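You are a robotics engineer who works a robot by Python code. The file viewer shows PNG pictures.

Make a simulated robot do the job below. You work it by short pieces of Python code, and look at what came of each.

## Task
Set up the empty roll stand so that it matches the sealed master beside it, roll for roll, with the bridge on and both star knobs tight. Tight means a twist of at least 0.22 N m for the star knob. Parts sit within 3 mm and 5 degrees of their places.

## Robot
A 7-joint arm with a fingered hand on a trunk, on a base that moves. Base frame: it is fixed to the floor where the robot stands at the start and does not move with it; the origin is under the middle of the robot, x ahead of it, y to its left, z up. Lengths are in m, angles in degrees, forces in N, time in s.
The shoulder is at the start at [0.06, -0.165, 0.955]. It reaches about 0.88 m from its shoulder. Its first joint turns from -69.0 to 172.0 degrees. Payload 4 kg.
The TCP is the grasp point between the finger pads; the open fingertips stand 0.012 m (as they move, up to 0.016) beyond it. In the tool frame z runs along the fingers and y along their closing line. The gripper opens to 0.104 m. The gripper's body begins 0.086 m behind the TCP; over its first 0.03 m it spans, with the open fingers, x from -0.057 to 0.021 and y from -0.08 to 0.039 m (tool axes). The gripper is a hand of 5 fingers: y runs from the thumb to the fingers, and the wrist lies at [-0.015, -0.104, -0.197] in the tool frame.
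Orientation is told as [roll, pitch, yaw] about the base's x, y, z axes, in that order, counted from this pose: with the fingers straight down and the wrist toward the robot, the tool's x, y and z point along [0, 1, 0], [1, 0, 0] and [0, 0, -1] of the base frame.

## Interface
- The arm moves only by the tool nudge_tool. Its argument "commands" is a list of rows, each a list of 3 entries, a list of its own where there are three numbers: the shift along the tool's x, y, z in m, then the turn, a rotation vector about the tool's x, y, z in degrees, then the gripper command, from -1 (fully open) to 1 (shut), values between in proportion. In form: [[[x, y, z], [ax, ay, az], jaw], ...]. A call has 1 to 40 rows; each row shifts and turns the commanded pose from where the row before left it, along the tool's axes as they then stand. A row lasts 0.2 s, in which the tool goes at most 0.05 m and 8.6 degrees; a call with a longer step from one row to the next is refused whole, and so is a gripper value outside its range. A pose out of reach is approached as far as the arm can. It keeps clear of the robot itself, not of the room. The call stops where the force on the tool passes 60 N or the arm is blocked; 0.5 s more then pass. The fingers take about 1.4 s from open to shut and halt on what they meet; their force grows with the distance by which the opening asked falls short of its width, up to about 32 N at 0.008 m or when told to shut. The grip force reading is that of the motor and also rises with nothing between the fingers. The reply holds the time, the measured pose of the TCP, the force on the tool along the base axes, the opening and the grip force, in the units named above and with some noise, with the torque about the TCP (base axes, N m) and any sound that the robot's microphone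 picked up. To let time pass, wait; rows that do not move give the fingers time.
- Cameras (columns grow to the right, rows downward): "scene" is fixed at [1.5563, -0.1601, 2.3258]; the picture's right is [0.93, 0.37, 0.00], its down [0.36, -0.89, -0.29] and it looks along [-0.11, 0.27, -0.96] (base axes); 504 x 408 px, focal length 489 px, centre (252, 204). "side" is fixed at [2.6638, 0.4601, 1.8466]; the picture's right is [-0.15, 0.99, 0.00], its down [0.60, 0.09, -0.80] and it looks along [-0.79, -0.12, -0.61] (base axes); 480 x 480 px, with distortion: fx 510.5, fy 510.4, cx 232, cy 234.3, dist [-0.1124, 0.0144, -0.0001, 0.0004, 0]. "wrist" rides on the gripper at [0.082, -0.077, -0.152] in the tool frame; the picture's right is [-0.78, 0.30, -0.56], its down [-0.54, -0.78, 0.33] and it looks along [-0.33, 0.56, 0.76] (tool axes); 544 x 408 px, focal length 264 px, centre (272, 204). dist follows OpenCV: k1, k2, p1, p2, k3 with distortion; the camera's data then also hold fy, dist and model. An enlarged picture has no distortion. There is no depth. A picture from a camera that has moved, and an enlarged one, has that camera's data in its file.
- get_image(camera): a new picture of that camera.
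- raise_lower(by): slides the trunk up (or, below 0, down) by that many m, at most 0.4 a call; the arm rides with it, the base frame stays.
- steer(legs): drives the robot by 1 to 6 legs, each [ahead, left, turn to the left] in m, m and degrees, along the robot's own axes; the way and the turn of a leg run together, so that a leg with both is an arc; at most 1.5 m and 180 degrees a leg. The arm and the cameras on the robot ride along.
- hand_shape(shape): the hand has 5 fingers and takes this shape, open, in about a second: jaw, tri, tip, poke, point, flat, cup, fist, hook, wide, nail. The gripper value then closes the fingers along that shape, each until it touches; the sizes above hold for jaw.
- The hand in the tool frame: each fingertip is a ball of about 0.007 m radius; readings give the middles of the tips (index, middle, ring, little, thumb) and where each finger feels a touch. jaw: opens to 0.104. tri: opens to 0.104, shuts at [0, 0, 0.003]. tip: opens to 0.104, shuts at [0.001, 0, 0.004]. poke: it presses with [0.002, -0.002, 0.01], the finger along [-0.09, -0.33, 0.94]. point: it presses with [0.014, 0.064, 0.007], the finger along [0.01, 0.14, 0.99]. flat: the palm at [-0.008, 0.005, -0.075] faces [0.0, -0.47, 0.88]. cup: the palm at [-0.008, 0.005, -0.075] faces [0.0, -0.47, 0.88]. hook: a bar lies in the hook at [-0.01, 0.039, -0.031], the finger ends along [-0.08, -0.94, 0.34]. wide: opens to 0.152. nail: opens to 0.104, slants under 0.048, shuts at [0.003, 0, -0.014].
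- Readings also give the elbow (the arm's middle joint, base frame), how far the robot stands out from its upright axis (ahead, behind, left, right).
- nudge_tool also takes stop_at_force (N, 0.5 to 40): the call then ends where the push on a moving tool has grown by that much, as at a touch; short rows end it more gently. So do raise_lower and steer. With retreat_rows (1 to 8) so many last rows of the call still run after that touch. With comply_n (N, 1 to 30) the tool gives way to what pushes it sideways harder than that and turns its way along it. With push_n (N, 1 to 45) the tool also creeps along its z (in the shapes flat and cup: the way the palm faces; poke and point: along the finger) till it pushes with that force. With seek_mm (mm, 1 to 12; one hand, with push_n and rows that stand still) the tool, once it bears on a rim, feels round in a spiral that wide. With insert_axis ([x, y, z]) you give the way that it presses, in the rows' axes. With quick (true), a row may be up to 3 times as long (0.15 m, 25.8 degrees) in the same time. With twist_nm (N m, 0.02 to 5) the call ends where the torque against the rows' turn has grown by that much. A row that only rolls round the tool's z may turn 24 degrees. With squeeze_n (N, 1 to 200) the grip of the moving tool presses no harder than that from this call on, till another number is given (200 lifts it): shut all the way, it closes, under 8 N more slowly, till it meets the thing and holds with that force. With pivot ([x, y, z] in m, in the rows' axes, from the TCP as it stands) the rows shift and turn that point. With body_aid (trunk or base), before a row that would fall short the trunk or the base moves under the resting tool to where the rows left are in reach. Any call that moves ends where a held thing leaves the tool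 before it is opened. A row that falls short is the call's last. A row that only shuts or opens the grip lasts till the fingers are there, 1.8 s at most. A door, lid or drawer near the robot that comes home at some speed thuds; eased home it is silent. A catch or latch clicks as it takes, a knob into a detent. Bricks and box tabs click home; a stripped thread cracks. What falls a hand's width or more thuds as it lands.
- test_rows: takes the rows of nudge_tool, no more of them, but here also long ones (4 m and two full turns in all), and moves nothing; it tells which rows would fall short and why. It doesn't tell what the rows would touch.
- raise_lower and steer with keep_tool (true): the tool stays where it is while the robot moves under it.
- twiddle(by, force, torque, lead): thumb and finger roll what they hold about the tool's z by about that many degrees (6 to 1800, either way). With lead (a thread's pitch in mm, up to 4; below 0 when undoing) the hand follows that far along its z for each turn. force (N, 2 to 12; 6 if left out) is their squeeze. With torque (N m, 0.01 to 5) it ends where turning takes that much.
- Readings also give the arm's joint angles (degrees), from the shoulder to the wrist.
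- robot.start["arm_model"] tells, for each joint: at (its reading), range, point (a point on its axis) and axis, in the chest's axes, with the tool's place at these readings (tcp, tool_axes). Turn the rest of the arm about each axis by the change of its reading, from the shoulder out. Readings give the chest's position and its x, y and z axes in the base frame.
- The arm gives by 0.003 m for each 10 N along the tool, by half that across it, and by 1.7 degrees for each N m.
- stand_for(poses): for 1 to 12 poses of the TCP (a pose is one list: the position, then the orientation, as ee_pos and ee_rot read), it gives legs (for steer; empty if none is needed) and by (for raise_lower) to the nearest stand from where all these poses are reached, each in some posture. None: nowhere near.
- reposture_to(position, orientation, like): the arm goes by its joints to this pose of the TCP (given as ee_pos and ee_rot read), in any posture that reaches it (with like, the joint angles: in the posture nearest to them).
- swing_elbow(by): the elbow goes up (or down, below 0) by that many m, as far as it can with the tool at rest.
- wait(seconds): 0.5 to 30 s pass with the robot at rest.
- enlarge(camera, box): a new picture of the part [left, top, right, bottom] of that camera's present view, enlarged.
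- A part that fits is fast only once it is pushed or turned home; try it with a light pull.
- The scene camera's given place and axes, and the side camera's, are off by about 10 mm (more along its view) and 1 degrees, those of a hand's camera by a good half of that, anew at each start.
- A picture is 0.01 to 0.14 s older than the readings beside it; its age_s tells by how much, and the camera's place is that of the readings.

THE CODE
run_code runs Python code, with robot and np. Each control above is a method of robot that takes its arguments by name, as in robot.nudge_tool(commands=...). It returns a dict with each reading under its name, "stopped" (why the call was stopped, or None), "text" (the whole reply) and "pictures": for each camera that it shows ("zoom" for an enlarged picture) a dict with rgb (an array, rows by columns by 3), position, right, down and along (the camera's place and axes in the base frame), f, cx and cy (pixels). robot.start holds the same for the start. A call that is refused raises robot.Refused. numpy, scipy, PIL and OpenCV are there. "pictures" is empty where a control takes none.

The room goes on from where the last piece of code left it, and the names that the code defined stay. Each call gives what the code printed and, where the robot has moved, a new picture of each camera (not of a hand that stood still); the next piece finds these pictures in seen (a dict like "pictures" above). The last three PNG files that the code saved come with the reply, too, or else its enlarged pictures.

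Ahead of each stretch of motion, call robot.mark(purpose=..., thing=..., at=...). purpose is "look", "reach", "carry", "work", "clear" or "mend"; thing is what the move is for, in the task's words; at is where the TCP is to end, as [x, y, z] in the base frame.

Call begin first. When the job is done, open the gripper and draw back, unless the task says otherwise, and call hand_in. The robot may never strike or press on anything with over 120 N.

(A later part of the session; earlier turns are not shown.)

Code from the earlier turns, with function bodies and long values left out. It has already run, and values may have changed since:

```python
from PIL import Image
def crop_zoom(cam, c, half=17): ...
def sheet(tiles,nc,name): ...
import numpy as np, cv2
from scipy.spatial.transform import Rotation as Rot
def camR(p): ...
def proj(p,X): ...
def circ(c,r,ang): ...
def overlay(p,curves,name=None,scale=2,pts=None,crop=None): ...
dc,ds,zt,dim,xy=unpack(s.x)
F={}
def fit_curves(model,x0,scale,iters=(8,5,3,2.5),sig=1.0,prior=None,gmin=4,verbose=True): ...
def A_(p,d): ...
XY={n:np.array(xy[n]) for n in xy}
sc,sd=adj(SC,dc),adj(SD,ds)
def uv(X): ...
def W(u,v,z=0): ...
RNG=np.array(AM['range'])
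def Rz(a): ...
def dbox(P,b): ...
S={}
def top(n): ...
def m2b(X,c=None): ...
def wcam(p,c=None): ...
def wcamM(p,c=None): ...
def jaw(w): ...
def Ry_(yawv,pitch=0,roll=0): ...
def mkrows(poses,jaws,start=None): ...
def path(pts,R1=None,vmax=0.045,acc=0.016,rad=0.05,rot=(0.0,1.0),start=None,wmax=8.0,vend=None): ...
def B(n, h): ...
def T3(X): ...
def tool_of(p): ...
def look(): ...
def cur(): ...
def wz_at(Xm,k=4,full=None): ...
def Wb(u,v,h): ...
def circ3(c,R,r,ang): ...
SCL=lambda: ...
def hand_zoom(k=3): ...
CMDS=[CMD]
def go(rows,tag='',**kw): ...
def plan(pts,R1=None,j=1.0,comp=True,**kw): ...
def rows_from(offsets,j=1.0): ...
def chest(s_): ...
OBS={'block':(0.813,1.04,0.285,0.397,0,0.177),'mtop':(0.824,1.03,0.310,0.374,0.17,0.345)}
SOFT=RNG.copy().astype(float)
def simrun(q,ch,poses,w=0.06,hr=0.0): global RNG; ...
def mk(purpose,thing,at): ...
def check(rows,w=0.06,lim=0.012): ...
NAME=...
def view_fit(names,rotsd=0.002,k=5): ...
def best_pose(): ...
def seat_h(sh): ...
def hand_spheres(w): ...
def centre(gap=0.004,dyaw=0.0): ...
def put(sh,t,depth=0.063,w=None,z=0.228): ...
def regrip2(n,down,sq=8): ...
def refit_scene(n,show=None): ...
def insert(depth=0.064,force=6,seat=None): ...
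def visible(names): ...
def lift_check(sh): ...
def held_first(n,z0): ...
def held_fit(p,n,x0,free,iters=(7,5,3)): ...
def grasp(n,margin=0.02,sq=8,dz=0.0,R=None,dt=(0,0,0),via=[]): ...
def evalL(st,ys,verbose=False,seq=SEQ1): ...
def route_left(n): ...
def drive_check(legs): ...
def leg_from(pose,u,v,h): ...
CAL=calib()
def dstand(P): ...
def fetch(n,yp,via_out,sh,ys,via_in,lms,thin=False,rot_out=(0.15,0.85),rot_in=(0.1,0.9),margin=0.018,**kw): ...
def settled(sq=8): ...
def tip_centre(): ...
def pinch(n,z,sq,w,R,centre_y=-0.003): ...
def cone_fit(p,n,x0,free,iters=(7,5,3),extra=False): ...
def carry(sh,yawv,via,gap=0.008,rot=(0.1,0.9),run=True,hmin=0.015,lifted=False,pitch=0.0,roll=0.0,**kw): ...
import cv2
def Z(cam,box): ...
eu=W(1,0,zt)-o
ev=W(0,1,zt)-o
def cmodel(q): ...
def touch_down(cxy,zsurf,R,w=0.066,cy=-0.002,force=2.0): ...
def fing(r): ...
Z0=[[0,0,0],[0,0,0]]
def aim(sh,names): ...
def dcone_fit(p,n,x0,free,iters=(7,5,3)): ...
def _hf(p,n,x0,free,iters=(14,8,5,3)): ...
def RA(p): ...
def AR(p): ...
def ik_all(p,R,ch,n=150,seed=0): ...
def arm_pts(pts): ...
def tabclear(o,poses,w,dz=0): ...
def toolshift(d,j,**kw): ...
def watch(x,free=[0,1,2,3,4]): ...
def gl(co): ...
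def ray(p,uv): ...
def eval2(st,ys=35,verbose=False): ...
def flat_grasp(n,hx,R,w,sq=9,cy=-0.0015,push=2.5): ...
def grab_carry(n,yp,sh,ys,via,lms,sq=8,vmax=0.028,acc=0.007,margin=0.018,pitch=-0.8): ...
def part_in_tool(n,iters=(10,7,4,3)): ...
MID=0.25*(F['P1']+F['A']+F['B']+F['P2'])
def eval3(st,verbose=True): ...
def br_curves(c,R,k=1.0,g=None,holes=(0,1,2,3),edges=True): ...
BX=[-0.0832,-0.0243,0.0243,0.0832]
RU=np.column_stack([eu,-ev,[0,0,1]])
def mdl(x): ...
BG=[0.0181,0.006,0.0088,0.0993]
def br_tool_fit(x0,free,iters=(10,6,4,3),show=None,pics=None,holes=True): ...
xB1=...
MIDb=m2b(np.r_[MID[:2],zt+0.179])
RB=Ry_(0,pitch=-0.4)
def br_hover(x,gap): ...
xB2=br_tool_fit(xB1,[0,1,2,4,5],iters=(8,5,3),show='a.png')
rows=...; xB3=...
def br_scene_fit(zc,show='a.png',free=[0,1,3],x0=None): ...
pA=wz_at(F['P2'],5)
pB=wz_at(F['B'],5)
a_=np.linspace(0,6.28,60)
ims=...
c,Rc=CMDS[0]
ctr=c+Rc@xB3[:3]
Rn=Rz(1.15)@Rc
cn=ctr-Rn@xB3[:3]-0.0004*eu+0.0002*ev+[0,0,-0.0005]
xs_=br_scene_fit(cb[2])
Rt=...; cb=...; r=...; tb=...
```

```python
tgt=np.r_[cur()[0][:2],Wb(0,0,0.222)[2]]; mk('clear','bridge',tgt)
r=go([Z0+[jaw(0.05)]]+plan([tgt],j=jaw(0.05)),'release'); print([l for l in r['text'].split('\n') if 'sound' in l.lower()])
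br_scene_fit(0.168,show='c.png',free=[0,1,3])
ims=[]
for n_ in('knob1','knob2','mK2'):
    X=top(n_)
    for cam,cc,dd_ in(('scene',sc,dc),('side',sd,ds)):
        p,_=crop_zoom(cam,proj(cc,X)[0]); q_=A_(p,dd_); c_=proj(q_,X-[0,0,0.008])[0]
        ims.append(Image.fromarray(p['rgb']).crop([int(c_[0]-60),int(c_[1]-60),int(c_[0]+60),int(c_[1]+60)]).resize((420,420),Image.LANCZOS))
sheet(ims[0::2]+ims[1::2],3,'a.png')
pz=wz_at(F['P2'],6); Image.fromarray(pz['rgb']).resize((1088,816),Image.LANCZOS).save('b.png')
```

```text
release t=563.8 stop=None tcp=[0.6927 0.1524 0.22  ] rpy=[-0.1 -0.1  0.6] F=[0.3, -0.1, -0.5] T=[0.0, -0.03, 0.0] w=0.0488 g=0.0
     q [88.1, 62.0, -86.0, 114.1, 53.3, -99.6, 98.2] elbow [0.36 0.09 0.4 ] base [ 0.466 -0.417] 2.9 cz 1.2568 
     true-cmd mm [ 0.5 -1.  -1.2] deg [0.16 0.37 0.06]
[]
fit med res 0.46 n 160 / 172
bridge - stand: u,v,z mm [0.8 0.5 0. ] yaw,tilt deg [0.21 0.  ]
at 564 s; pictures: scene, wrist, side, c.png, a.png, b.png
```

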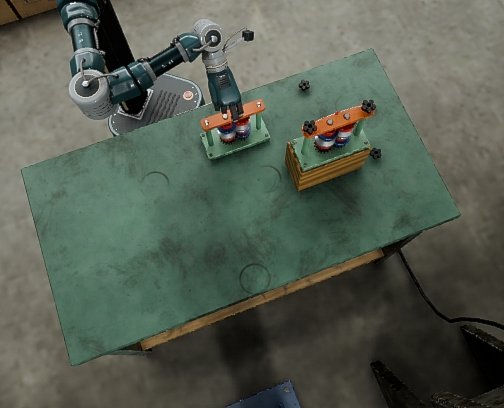

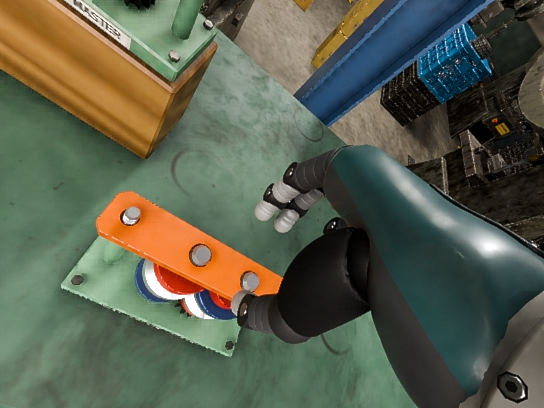

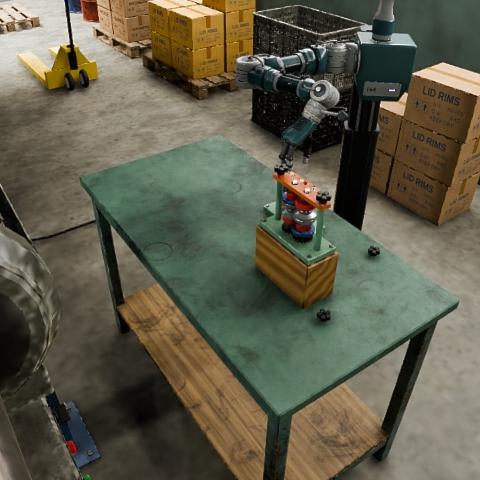

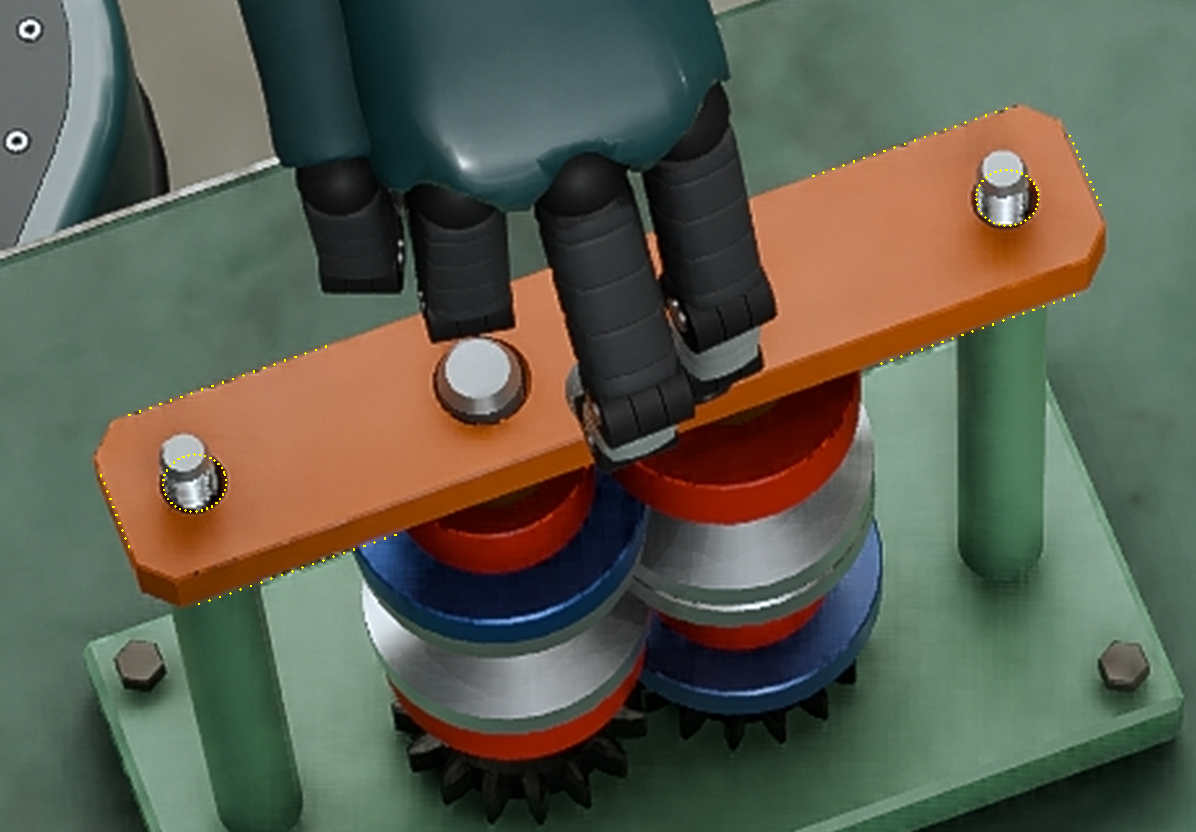

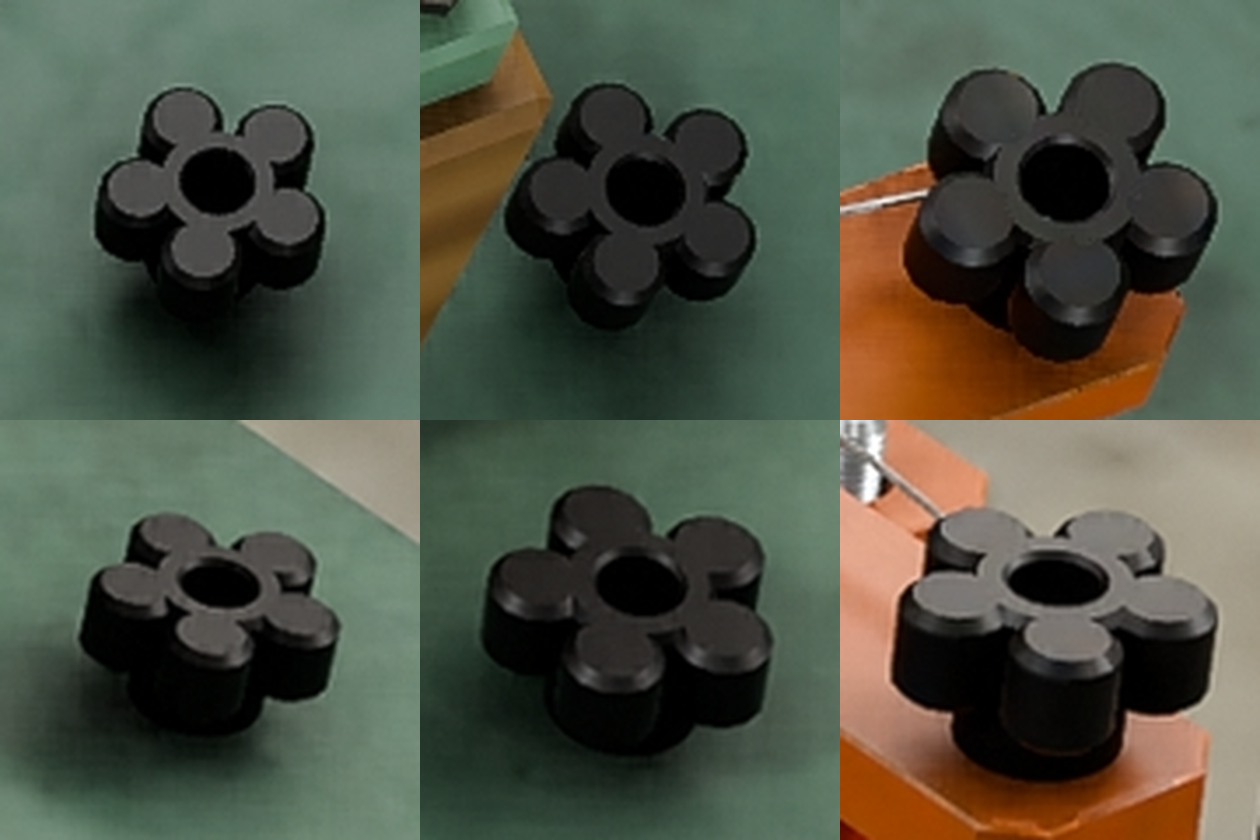

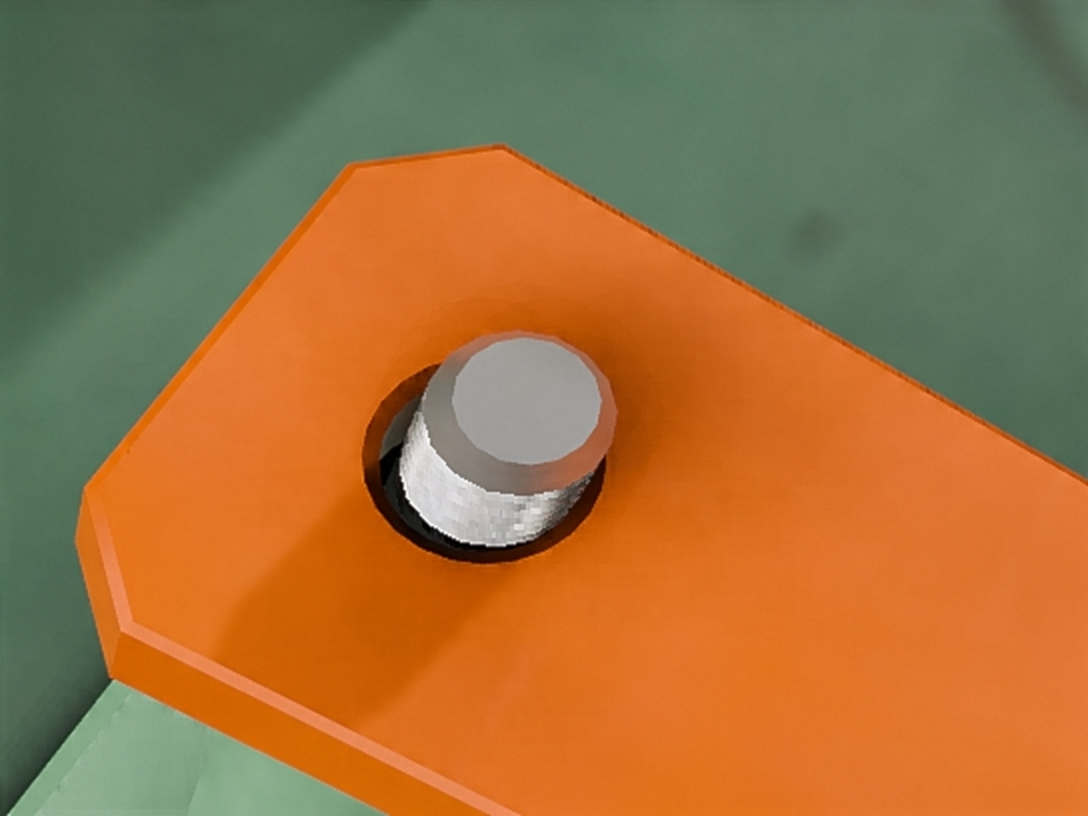

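```python
KG=[0.0125,0.0058,0.0105,0.0055]   # lobe circle, lobe radius, lobe height, hole radius
def knob_sil(q,c,Rk,ph,k=1.0,g=None,mask=None):
    """outer outline of the five lobes; c top centre, Rk axes with z up, ph = angle of lobe 0"""
    rl,rr,hl,rh=np.array(KG if g is None else g)*k; o=[]; cam=Rk.T@(q['position']-c); cd=np.arctan2(cam[1],cam[0]); tn=np.hypot(cam[0],cam[1])/cam[2]
    for i in range(5):
        a=ph+i*2*np.pi/5; lc=rl*np.array([np.cos(a),np.sin(a),0]); rel=(a-cd+np.pi)%(2*np.pi)-np.pi
        if mask is not None and not mask[i]: continue
        an=a+np.radians(np.linspace(-62,62,22)); zz=np.where(np.cos(an-cd)>0,-hl+0.0006,-0.0009)
        o.append(c+(lc+np.stack([rr*np.cos(an),rr*np.sin(an),zz],1))@Rk.T)
    return o
def knob_tops(c,Rk,ph,k=1.0,g=None,mask=None,hole=True):
    rl,rr,hl,rh=np.array(KG if g is None else g)*k; o=[]
    for i in range(5):
        if mask is not None and not mask[i]: continue
        a=ph+i*2*np.pi/5; an=a+np.radians(np.linspace(-100,100,24)); o.append(circ3(c+Rk@[rl*np.cos(a),rl*np.sin(a),0],Rk,rr-0.0011*k,an))
    if hole: o.append(circ3(c,Rk,rh+0.0004,np.linspace(0,6.2,30)))
    return o
KN={}; ims=[]
for n_ in('knob1','knob2'):
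    X=top(n_); qs_=[A_(crop_zoom(cam,proj(cc,X)[0])[0],dd_) for cam,cc,dd_ in(('scene',sc,dc),('side',sd,ds))]
    best=None
    for ph0 in np.radians(np.arange(0,72,6)):
        sc_=0
        for q_ in qs_[:1]:
            g_=cv2.cvtColor(q_['_src']['rgb'],cv2.COLOR_RGB2GRAY).astype(float); U=proj(q_,np.array([X+0.0135*np.array([np.cos(ph0+i*1.2566),np.sin(ph0+i*1.2566),0]) for i in range(5)])); V=proj(q_,np.array([X+0.0135*np.array([np.cos(ph0+(i+.5)*1.2566),np.sin(ph0+(i+.5)*1.2566),0]) for i in range(5)]))
            sc_+=sum(abs(g_[int(round(v_)),int(round(u_))]-48) for u_,v_ in U)
        if best is None or sc_<best[0]: best=(sc_,ph0)
    def mdl(x): return [(q_,C) for q_ in qs_ for C in knob_tops(x[:3],np.eye(3),x[3],g=[x[4],x[5],KG[2],x[6]])]
    x=fit_curves(mdl,np.r_[X,best[1],KG[0],KG[1],KG[3]],np.r_[[0.001]*3,0.05,[0.001]*3],iters=(3,2.5,2),gmin=2); KN[n_]=x
    print(n_,uv(x[:2]),'top',round(x[2]-zt,4),'lobe yawv',((np.degrees(x[3])+47.8)%72).round(1),(x[4:]*1000).round(2))
    for q_ in qs_:
        c_=proj(q_,X-[0,0,0.008])[0]; ims.append(overlay(q_,knob_tops(x[:3],np.eye(3),x[3],g=[x[4],x[5],KG[2],x[6]])+knob_sil(q_,x[:3],np.eye(3),x[3],g=[x[4],x[5],KG[2],x[6]]),scale=4,crop=[c_[0]-55,c_[1]-55,c_[0]+55,c_[1]+55]).resize((440,440)))
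sheet(ims,2,'a.png')
```

```text
fit med res 0.42 n 223 / 300
knob1 [0.9781 0.0576] top 0.0232 lobe yawv 47.8 [10.26  8.18  5.6 ]
fit med res 0.38 n 225 / 300
knob2 [1.0968 0.3722] top 0.0218 lobe yawv 39.7 [13.4   6.19  5.27]
at 564 s; pictures: a.png
```

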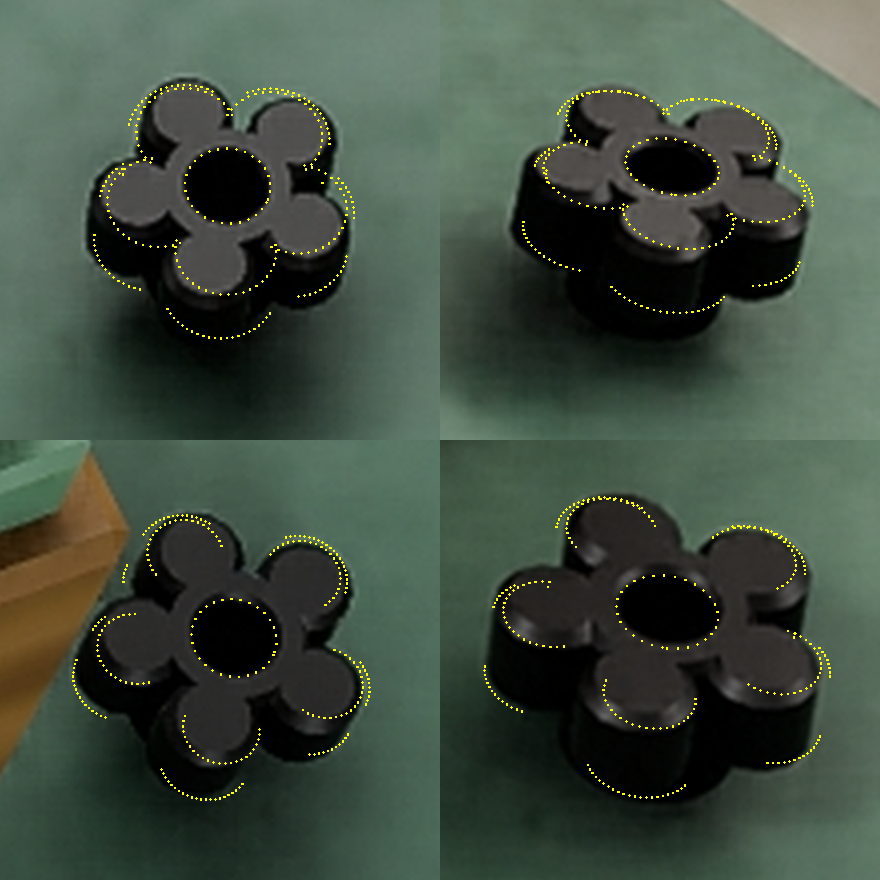

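```python
import inspect
print(F); print(OBS); print(zt, SCL(), CAL)
```

```text
{'P1': array([1.1738, 0.4008, 1.02  ]), 'A': array([1.2174, 0.4404, 1.0128]), 'B': array([1.2531, 0.473 , 1.0129]), 'P2': array([1.2968, 0.5125, 1.0199]), 'bolt': array([1.1889, 0.3642, 0.8644]), 'mA': array([1.5198, 0.4544, 1.1648]), 'mB': array([1.5554, 0.487 , 1.1646]), 'mK1': array([1.4759, 0.4154, 1.1819]), 'mK2': array([1.5992, 0.5269, 1.1822])}
{'block': (0.813, 1.04, 0.286, 0.398, 0, 0.177), 'mtop': (0.824, 1.03, 0.31, 0.374, 0.17, 0.345)}
0.8409722226095286 0.9866833533431013 [ 0.0103 -0.0048  0.0095  0.005  -0.0133  0.0087 -0.0003  0.0072 -0.0051 -0.0046  0.0032 -0.0002 -0.0003]
at 564 s; pictures: none, as the robot has not moved
```

```python
a=robot.get_image(camera='scene')['pictures']['scene']; b=robot.get_image(camera='side')['pictures']['side']; w_=robot.get_image(camera='wrist')['pictures']['wrist']
im=Image.new('RGB',(1008+960,960)); im.paste(Image.fromarray(a['rgb']).resize((1008,816),Image.LANCZOS),(0,0)); im.paste(Image.fromarray(b['rgb']).resize((960,960),Image.LANCZOS),(1008,0)); im.save('a.png')
Image.fromarray(w_['rgb']).resize((1088,816),Image.LANCZOS).save('b.png')
tiles=[]
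for n in('knob1','knob2'):
    for cam,q0 in(('scene',sc),('side',sd)):
        c_=proj(q0,KN[n][:3])[0]; p,_=crop_zoom(cam,c_); q=A_(p,dc if cam=='scene' else ds); cc=proj(q,KN[n][:3])[0]
        tiles.append(Image.fromarray(p['rgb']).crop((int(cc[0]-70),int(cc[1]-70),int(cc[0]+70),int(cc[1]+70))).resize((490,490),Image.LANCZOS))
sheet(tiles,4,'c.png')
```

```text
at 564 s; pictures: a.png, b.png, c.png
```

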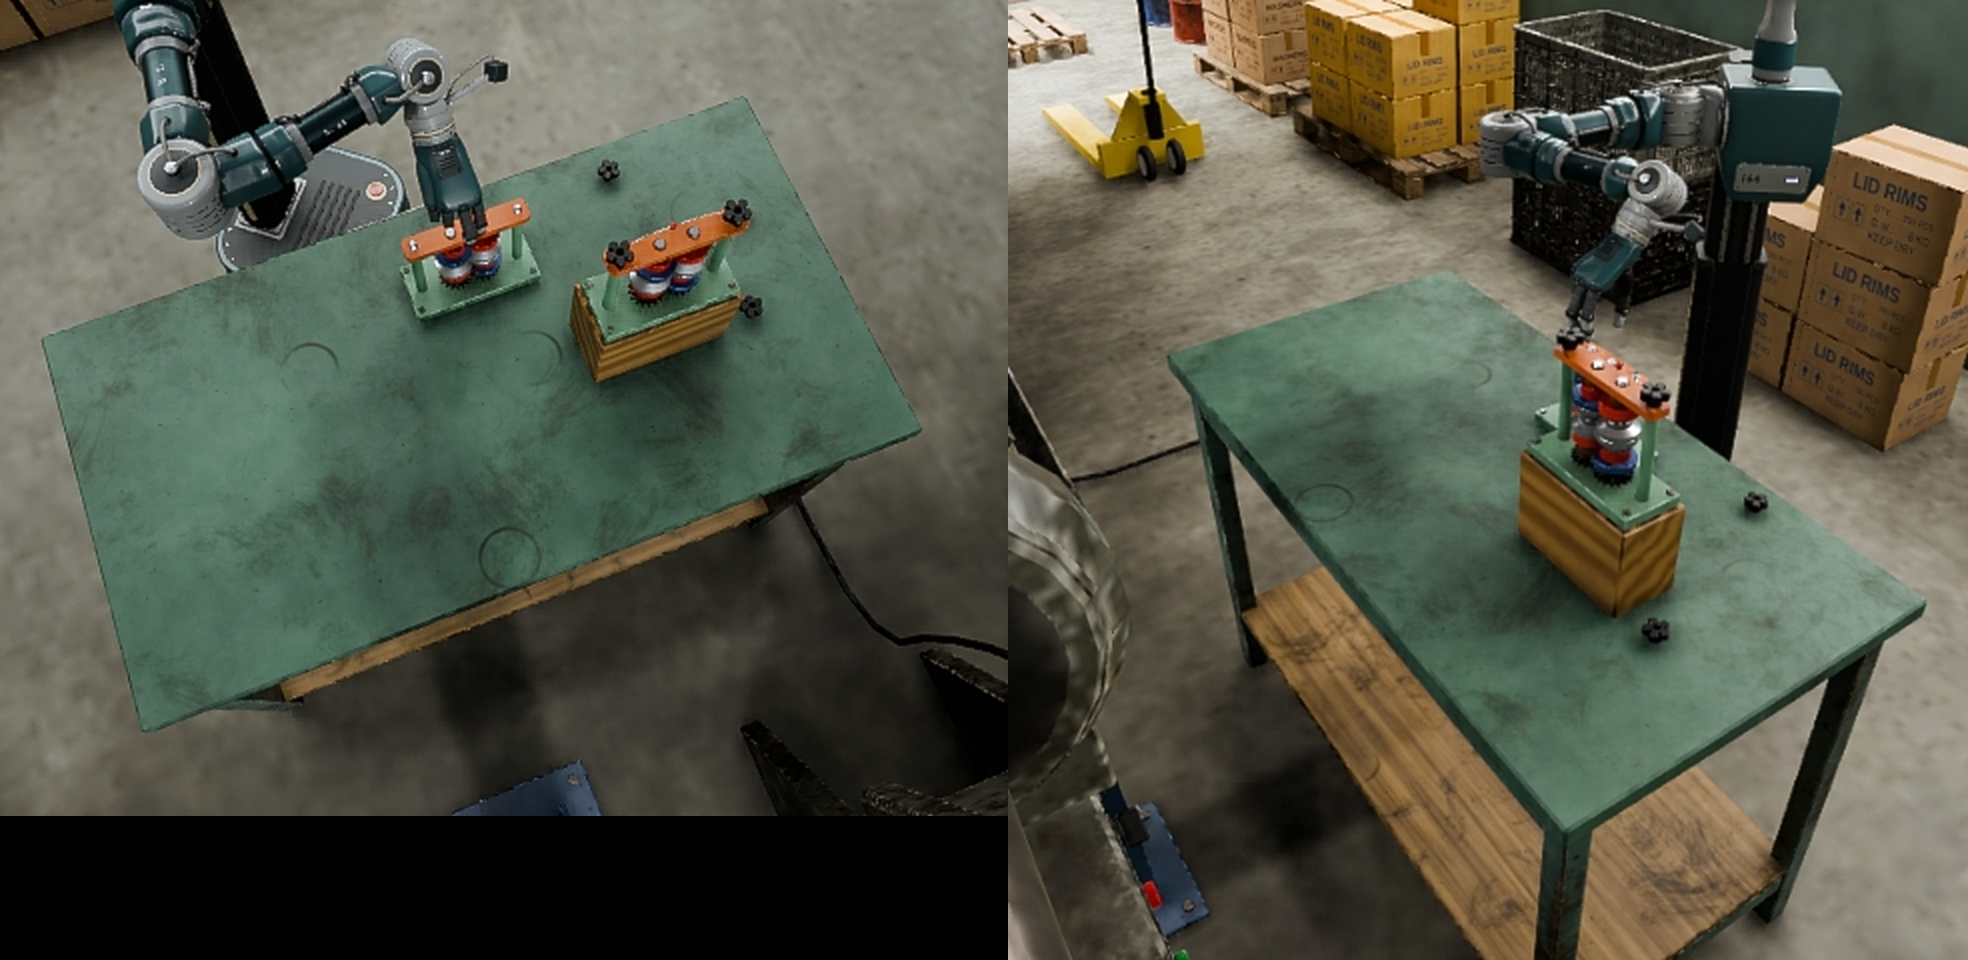

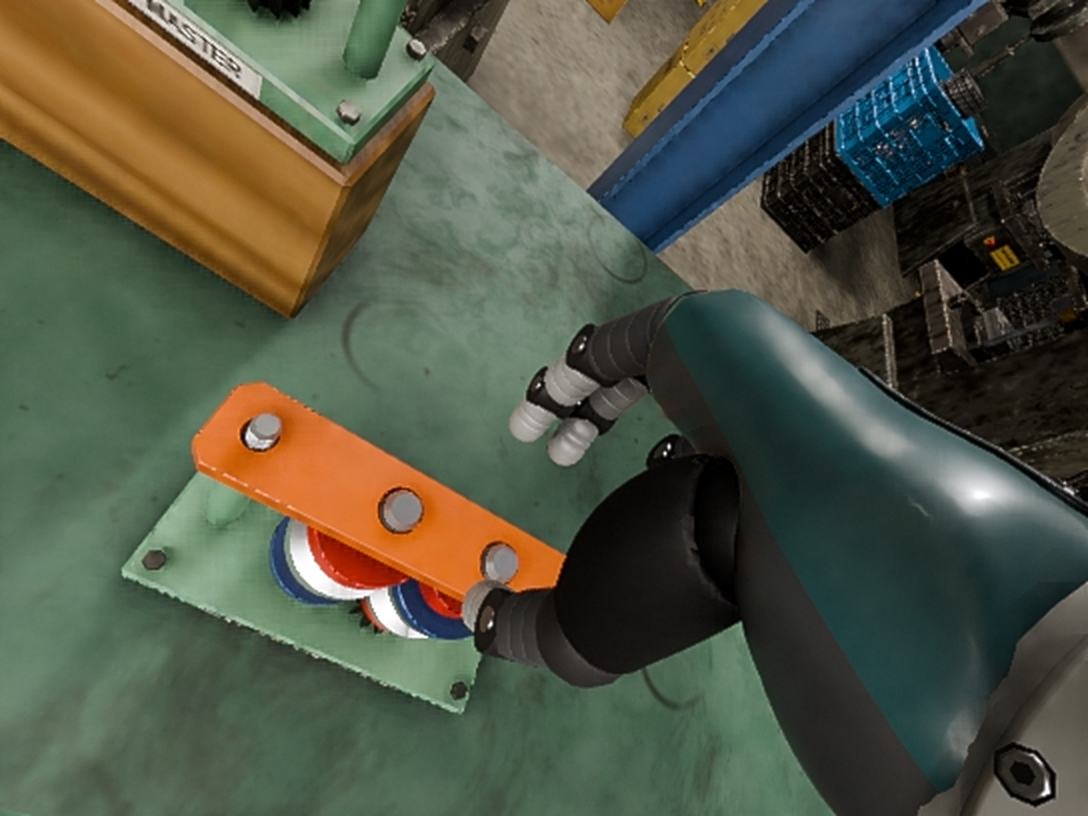

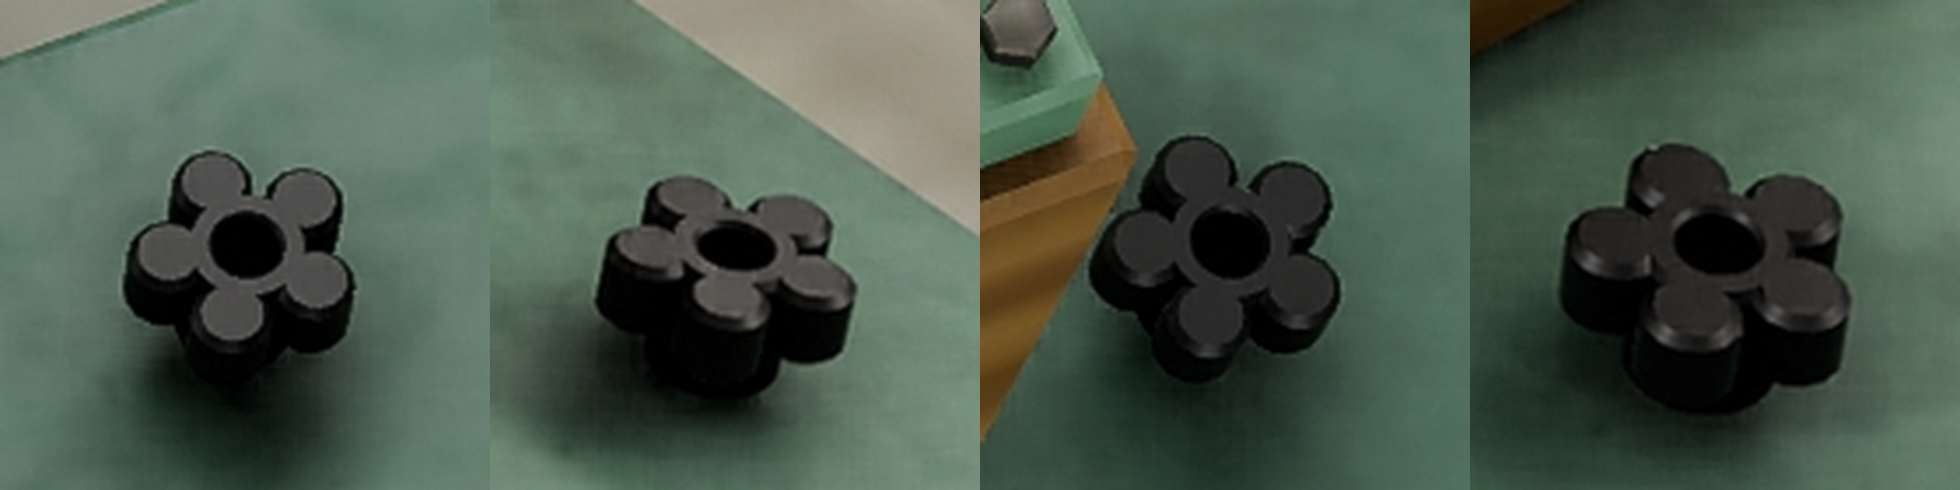

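```python
PTS={('knob1','scene'):[(210,182),(305,198),(319,280),(230,315),(163,252),(247,244)],
('knob1','side'):[(196,198),(300,218),(325,278),(240,297),(153,248),(247,246)],
('knob2','scene'):[(217,167),(313,191),(323,285),(230,315),(166,242),(250,242)],
('knob2','side'):[(206,172),(322,205),(332,290),(225,308),(142,238),(249,242)]}
KV={}
def backp(q,px,z):
    d=camR(q).T@np.array([(px[0]-q['cx'])/q['f'],(px[1]-q['cy'])/q.get('fy',q['f']),1]); return q['position']+d*(z-q['position'][2])/d[2]
for n in('knob1','knob2'):
    for cam,q0 in(('scene',sc),('side',sd)):
        c_=proj(q0,KN[n][:3])[0]; p,_=crop_zoom(cam,c_); q=A_(p,dc if cam=='scene' else ds); cc=proj(q,KN[n][:3])[0]; KV[n,cam]=q
        o_=np.array([int(cc[0]-70),int(cc[1]-70)]); X=np.array([backp(q,o_+np.array(x)/3.5,zt+0.022) for x in PTS[n,cam]]); c_=X[:5].mean(0); d=X[:5]-c_
        a=np.arctan2(d[:,1],d[:,0]); ph=np.angle(np.exp(5j*a).mean())/5
        print(n,cam,'uv',uv(c_).round(4),'hole',uv(X[5]).round(4),'r',(np.linalg.norm(d,axis=1)*1000).round(1),'phase base deg',np.degrees(ph).round(1))
print(Ry_(0)[:,1],np.degrees(np.arctan2(Ry_(0)[1,1],Ry_(0)[0,1])), np.degrees(np.arctan2(Ry_(10)[1,1],Ry_(10)[0,1])),eu,ev)
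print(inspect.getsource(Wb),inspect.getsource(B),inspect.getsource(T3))
```

```text
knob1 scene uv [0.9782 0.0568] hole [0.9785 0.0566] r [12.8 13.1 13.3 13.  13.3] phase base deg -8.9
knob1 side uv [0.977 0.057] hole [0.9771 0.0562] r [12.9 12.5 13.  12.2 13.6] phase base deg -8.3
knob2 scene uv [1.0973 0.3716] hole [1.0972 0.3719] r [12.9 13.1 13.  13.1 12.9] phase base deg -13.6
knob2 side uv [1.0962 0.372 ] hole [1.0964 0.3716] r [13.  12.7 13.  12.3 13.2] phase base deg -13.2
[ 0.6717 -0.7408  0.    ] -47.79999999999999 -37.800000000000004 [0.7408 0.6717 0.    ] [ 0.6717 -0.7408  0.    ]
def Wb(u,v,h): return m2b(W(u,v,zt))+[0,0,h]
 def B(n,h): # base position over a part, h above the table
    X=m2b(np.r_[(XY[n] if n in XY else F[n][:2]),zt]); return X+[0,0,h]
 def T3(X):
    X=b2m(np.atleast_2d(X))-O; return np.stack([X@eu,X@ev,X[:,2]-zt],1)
at 564 s; pictures: 1357_zoom.png, 1358_zoom.png, 1359_zoom.png
```

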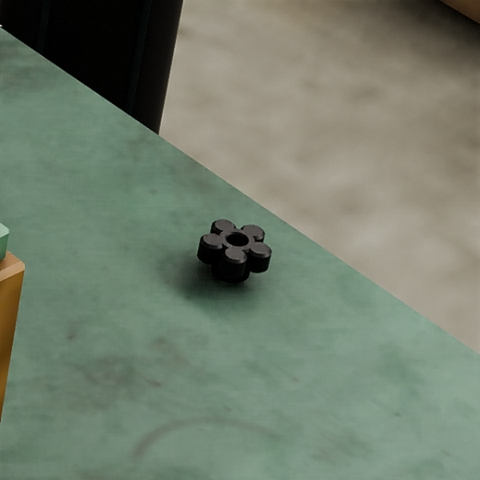

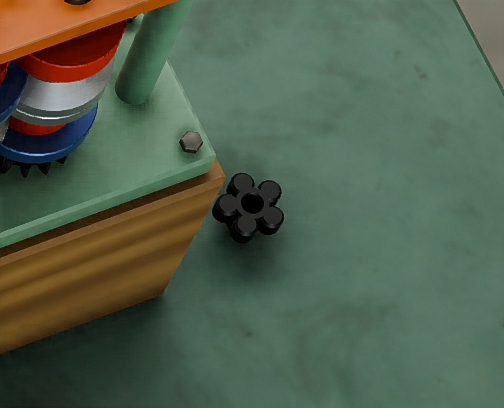

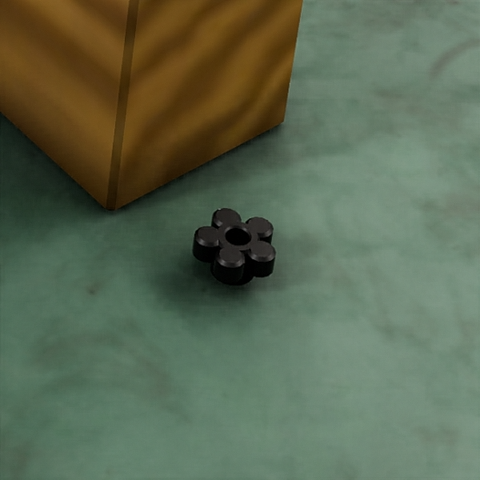

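```python
KG=[0.013,0.0059,0.0105,0.0055]
XY['knob1']=W(0.978,0.0569)[:2]; XY['knob2']=W(1.0969,0.3718)[:2]; KPH={'knob1':39.1,'knob2':34.4}
look(); p=wz_at(F['P2']-[0,0,0.005],8); t1=Image.fromarray(p['rgb']).resize((900,675),Image.LANCZOS)
p2,_=crop_zoom('side',proj(sd,F['mK2'])[0]); q=A_(p2,ds); cc=proj(q,F['mK2'])[0]; t2=Image.fromarray(p2['rgb']).crop((int(cc[0]-90),int(cc[1]-70),int(cc[0]+90),int(cc[1]+110))).resize((675,675),Image.LANCZOS)
im=Image.new('RGB',(1575,675)); im.paste(t1,(0,0)); im.paste(t2,(900,0)); im.save('a.png')
print(NAME.keys(), S['joint angles'], RNG, SOFT)
```

```text
dict_keys(['redL1', 'blueS1', 'redL2', 'redS1', 'brass1', 'brass2', 'blueS2', 'redS2', 'blueL1', 'blueL2', 'brass3', 'coneA', 'coneB', 'coneC', 'coneD', 'gear1', 'gear2', 'knob1', 'knob2', 'brass4', 'bridge']) [88.1, 62.0, -86.0, 114.1, 53.3, -99.6, 98.2] [[ -66.  170.]
 [ -23.  147.]
 [-147.  147.]
 [   2.  144.]
 [-164.  164.]
 [-115.  115.]
 [-172.  172.]] [[ -59.   163. ]
 [ -16.   140. ]
 [-140.   140. ]
 [   4.   138. ]
 [-157.   157. ]
 [-107.5  107.5]
 [-165.   165. ]]
at 564 s; pictures: a.png
```

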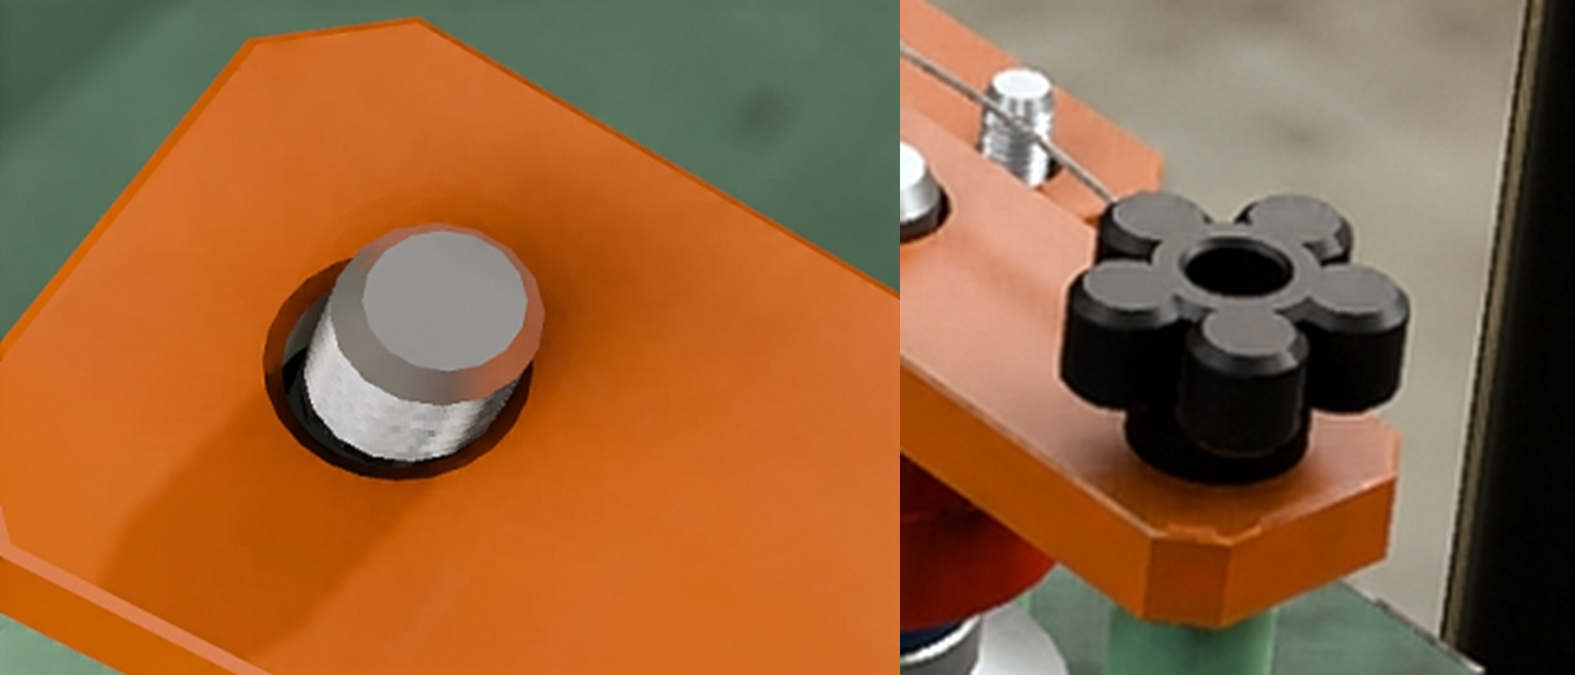

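```python
def dstand(P):
    d=np.full(len(P),9.)
    for n_,r_,h in(('P1',0.009,0.18),('A',0.008,0.173),('B',0.008,0.173),('P2',0.009,0.18),('A',0.03,0.15),('B',0.03,0.15)):
        c=uv(F[n_]); dr=np.maximum(0,np.linalg.norm(P[:,:2]-c,axis=1)-r_); d=np.minimum(d,np.hypot(dr,np.maximum(0,P[:,2]-h)))
    d=np.minimum(d,dbox(P,(0.591,0.796,0.130,0.169,0.155,0.168)))
    return d
print(NAME['knob1'],NAME['knob2'],BG)
def simseq(segs,q=None,ch=None,st=None,w=0.05):
    q=np.array(S['joint angles']) if q is None else q; ch=ch or chest(S); st=st or CMDS[0]
    for tag,pts,R,kw in segs:
        if callable(pts): ps=pts(st)
        else: ps=path(pts,R,start=st,**kw)
        q,res,el=simrun(q,ch,ps,w); print('  ',tag,len(ps),q.round(0),el,res); st=ps[-1]
    return q,st
def turnposes(c,y0,y1,step=12,dz=0.0,off=np.zeros(3)):
    n=int(np.ceil(abs(y1-y0)/step)); o=[]
    for k in range(1,n+1):
        R=Ry_(y0+(y1-y0)*k/n); o.append((c+[0,0,dz*k/n]-R@off,R))
    return o
for yp in(39.1,111.1):
    print('pick yaw',yp)
    simseq([('reach',[Wb(0.80,0.10,0.26),Wb(0.978,0.057,0.16),B('knob1',0.02)],Ry_(yp),dict(rad=0.12,rot=(0.1,0.85))),
      ('carry',[Wb(0.978,0.057,0.15),Wb(0.85,0.07,0.25),Wb(0.62,0.14,0.25),B('P1',0.2)],Ry_(183),dict(rad=0.12,rot=(0.1,0.9),vmax=0.025)),
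      ('t1',lambda st:turnposes(B('P1',0.195),183,111),None,0),('t2',lambda st:turnposes(B('P1',0.195),111,39),None,0),('t3',lambda st:turnposes(B('P1',0.195),39,-33),None,0),
      ('back',lambda st:turnposes(B('P1',0.195),-33,183),None,0),('t',lambda st:turnposes(B('P1',0.195),183,-33),None,0)])
```

```text
star knob star knob [0.0181, 0.006, 0.0088, 0.0993]
pick yaw 39.1
   reach 13 [ 73.  19. -94.  68.  41. -61.  77.] [0.59 0.03 0.31] {'armM': 0.25, 'armS': 0.108, 'handM': 0.144, 'handS': 0.047, 'err': 0.0, 'tab': 0.178, 'dq': 6.839}
   carry 26 [  94.   63.  -97.   77.  125. -104. -116.] [0.35 0.09 0.42] {'armM': 0.147, 'armS': 0.112, 'handM': 0.139, 'handS': 0.023, 'err': 0.0, 'tab': 0.189, 'dq': 12.451}
   t1 6 [ 95.  85. -98. 100. 119. -62. -53.] [0.23 0.05 0.41] {'armM': 0.186, 'armS': 0.192, 'handM': 0.178, 'handS': 0.019, 'err': 0.0, 'tab': 0.355, 'dq': 12.991}
   t2 6 [ 95.  89. -98. 125.  59. -64.  55.] [0.21 0.04 0.41] {'armM': 0.303, 'armS': 0.196, 'handM': 0.191, 'handS': 0.019, 'err': 0.0, 'tab': 0.352, 'dq': 20.108}
   t3 6 [ 103.   65. -108.  116.   65. -107.  131.] [0.34 0.09 0.44] {'armM': 0.27, 'armS': 0.194, 'handM': 0.189, 'handS': 0.02, 'err': 0.0, 'tab': 0.355, 'dq': 15.007}
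   back 18 [ 101.   62. -109.   77.  129. -101. -119.] [0.35 0.09 0.44] {'armM': 0.166, 'armS': 0.192, 'handM': 0.158, 'handS': 0.019, 'err': 0.0, 'tab': 0.35, 'dq': 20.03}
   t 18 [ 104.   65. -109.  116.   65. -107.  131.] [0.34 0.09 0.44] {'armM': 0.186, 'armS': 0.194, 'handM': 0.178, 'handS': 0.019, 'err': 0.0, 'tab': 0.35, 'dq': 20.023}
pick yaw 111.1
   reach 20 [ 68.  20. -79.  49.  98. -49. -44.] [0.58 0.03 0.29] {'armM': 0.14, 'armS': 0.036, 'handM': 0.132, 'handS': 0.047, 'err': 0.0, 'tab': 0.178, 'dq': 15.089}
   carry 24 [  92.   63.  -95.   77.  125. -105. -115.] [0.35 0.09 0.42] {'armM': 0.124, 'armS': 0.043, 'handM': 0.116, 'handS': 0.023, 'err': 0.0, 'tab': 0.189, 'dq': 7.626}
   t1 6 [ 93.  85. -96. 100. 119. -63. -53.] [0.23 0.05 0.41] {'armM': 0.186, 'armS': 0.192, 'handM': 0.178, 'handS': 0.019, 'err': 0.0, 'tab': 0.354, 'dq': 12.932}
   t2 6 [ 94.  89. -96. 125.  59. -64.  55.] [0.21 0.04 0.41] {'armM': 0.303, 'armS': 0.196, 'handM': 0.191, 'handS': 0.019, 'err': 0.0, 'tab': 0.352, 'dq': 20.119}
   t3 6 [ 109.   64. -115.  116.   67. -105.  132.] [0.34 0.09 0.46] {'armM': 0.27, 'armS': 0.194, 'handM': 0.189, 'handS': 0.02, 'err': 0.0, 'tab': 0.354, 'dq': 19.325}
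   back 18 [ 105.   62. -116.   77.  132.  -99. -120.] [0.35 0.09 0.45] {'armM': 0.166, 'armS': 0.193, 'handM': 0.158, 'handS': 0.019, 'err': 0.0, 'tab': 0.349, 'dq': 19.978}
   t 18 [ 110.   64. -117.  116.   67. -104.  133.] [0.34 0.09 0.46] {'armM': 0.186, 'armS': 0.195, 'handM': 0.178, 'handS': 0.019, 'err': 0.0, 'tab': 0.349, 'dq': 19.968}
at 564 s; pictures: none, as the robot has not moved
```

```python
R=Ry_(39.1); off=np.array([0,-0.001,0])
mk('reach','star knob',B('knob1',0.020))
rows=plan([Wb(0.76,0.12,0.25),Wb(0.978,0.057,0.19),B('knob1',0.034)-R@off],R,j=jaw(0.05),comp=False,rad=0.14,rot=(0.1,0.85))
ok,res=check(rows,0.05)
if ok and res['handS']>0.015:
    r=go(rows,'reach'); fing(r)
    pz=hand_zoom(3.2); Image.fromarray(pz['rgb']).resize((1088,816),Image.LANCZOS).save('a.png')
```

```text
sim [ 74.  20. -94.  69.  42. -63.  77.] [0.59 0.03 0.32] {'armM': 0.252, 'armS': 0.113, 'handM': 0.14, 'handS': 0.048, 'err': 0.0, 'tab': 0.192, 'dq': 6.534}
13 rows: every row is in reach
reach t=567.0 stop=None tcp=[0.9784 0.0573 0.0304] rpy=[-0.2 -0.1 39.3] F=[-0.2, 0.0, -0.1] T=[0.04, 0.0, -0.02] w=0.0488 g=0.1
     q [73.1, 19.6, -94.0, 69.3, 40.5, -62.5, 77.2] elbow [0.59 0.03 0.32] base [ 0.466 -0.417] 2.9 cz 1.2606 
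     true-cmd mm [-0.5  0.5 -4.5] deg [-0.16 -0.07  0.26]
      tips [[9.0, 31.7, 5.5], [-8.7, 32.5, 4.0], [-0.3, -33.0, 2.6]] touch [None, None, None]
at 567 s; pictures: scene, wrist, side, a.png
```

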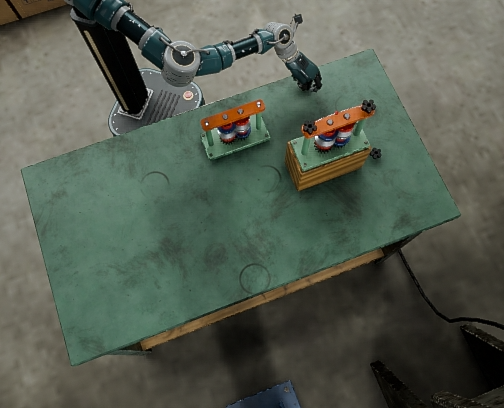

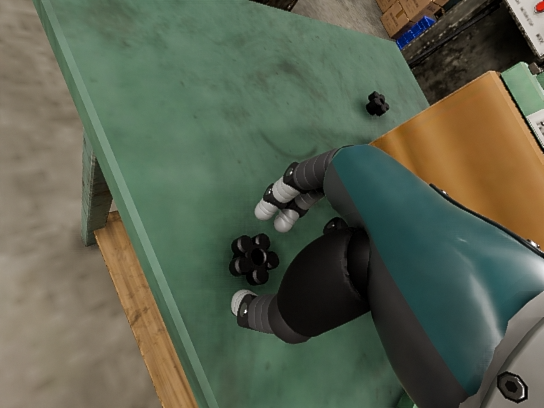

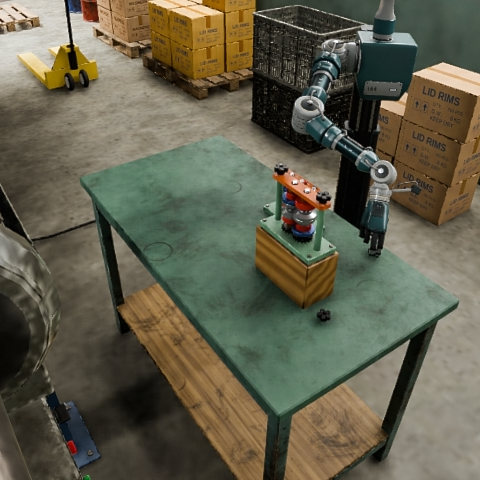

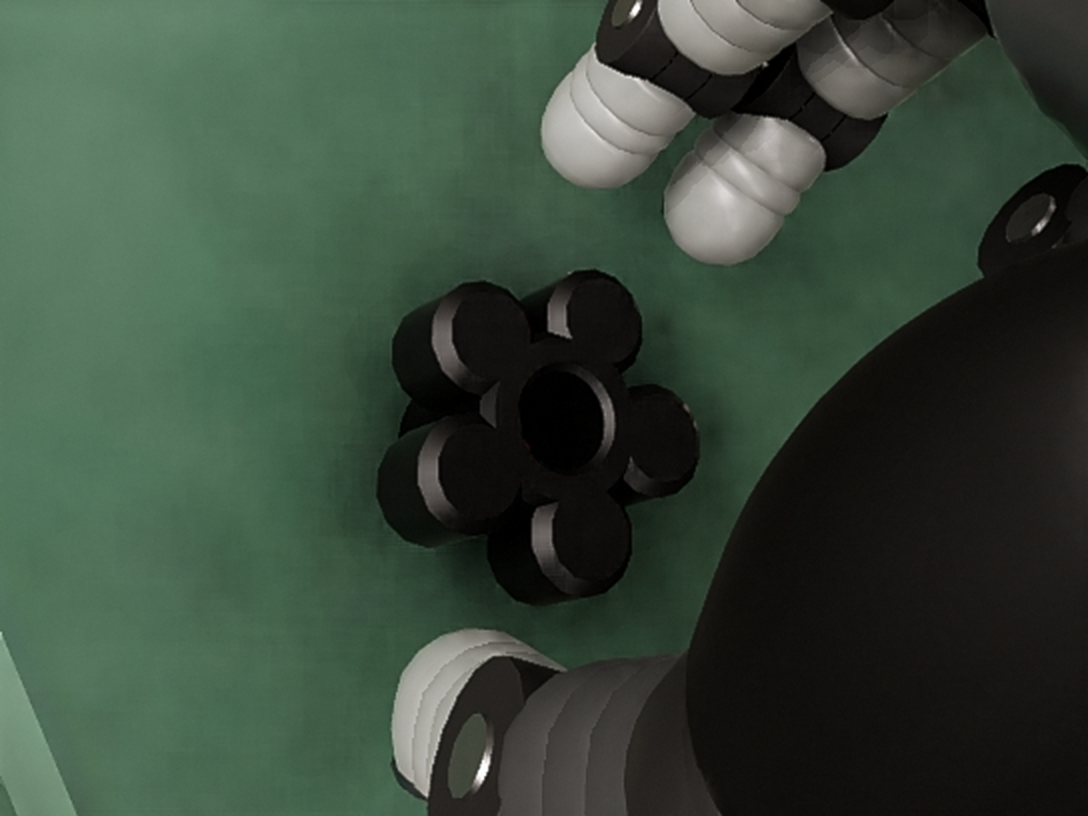

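```python
KGt=np.array([0.0128,0.0058,0.0105,0.0054])
def knob_curves(q,c,Rk,ph,g,mask=None,sil=True,tops=True):
    rl,rr,hl,rh=g; o=[]; cam=Rk.T@(q['position']-c); cd=np.arctan2(cam[1],cam[0])
    for i in range(5):
        if mask is not None and not mask[i]: continue
        a=ph+i*2*np.pi/5; lc=rl*np.array([np.cos(a),np.sin(a),0]); cl=cam-lc; cdl=np.arctan2(cl[1],cl[0])
        if sil:
            an=a+np.radians(np.linspace(-65,65,22)); cs=np.cos(an-cdl)
            if not hasattr(knob_curves,'x'): pass
            zz=np.where(cs>0,-hl+0.0008,-0.0008)
            P=c+(lc+np.stack([rr*np.cos(an),rr*np.sin(an),zz],1))@Rk.T; o.append(P)
        if tops:
            an=cdl+np.radians(np.linspace(-45,45,12)); o.append(circ3(c+Rk@lc,Rk,rr-0.0011,an))
    o.append(circ3(c,Rk,rh+0.0003,cd+np.pi+np.radians(np.linspace(-50,50,14))))
    return o
q=wcam(pz); t,Rt=tool_of(pz)
c0=B('knob1',0.0217); ph0=np.radians(39.1-47.8)
im1=overlay(q,knob_curves(q,c0,np.eye(3),ph0,KGt),scale=3,crop=[160,110,380,330])
def mdl(x): return [(q,C) for C in knob_curves(q,c0+x[:3],np.eye(3),ph0+x[3]*50,KGt+np.r_[0,x[4],x[5],0])]
x=fit_curves(mdl,np.zeros(6),0.001,iters=(10,6,4,3),gmin=3,prior=lambda x:np.r_[x[2]/0.001,x[4]/0.0003,x[5]/0.0005])
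print((x*1000).round(2),np.degrees(x[3]*50),'in tool mm',(Rt.T@(c0+x[:3]-t)*1000).round(1))
im2=overlay(q,[C for _,C in mdl(x)],scale=3,crop=[160,110,380,330]); sheet([im1,im2],2,'a.png')
```

```text
fit med res 0.71 n 167 / 187
[ 2.8  -3.5  -5.55 -0.01  1.58 -1.79] -0.015183823470215777 in tool mm [-3.   2.7 13.8]
at 567 s; pictures: a.png
```

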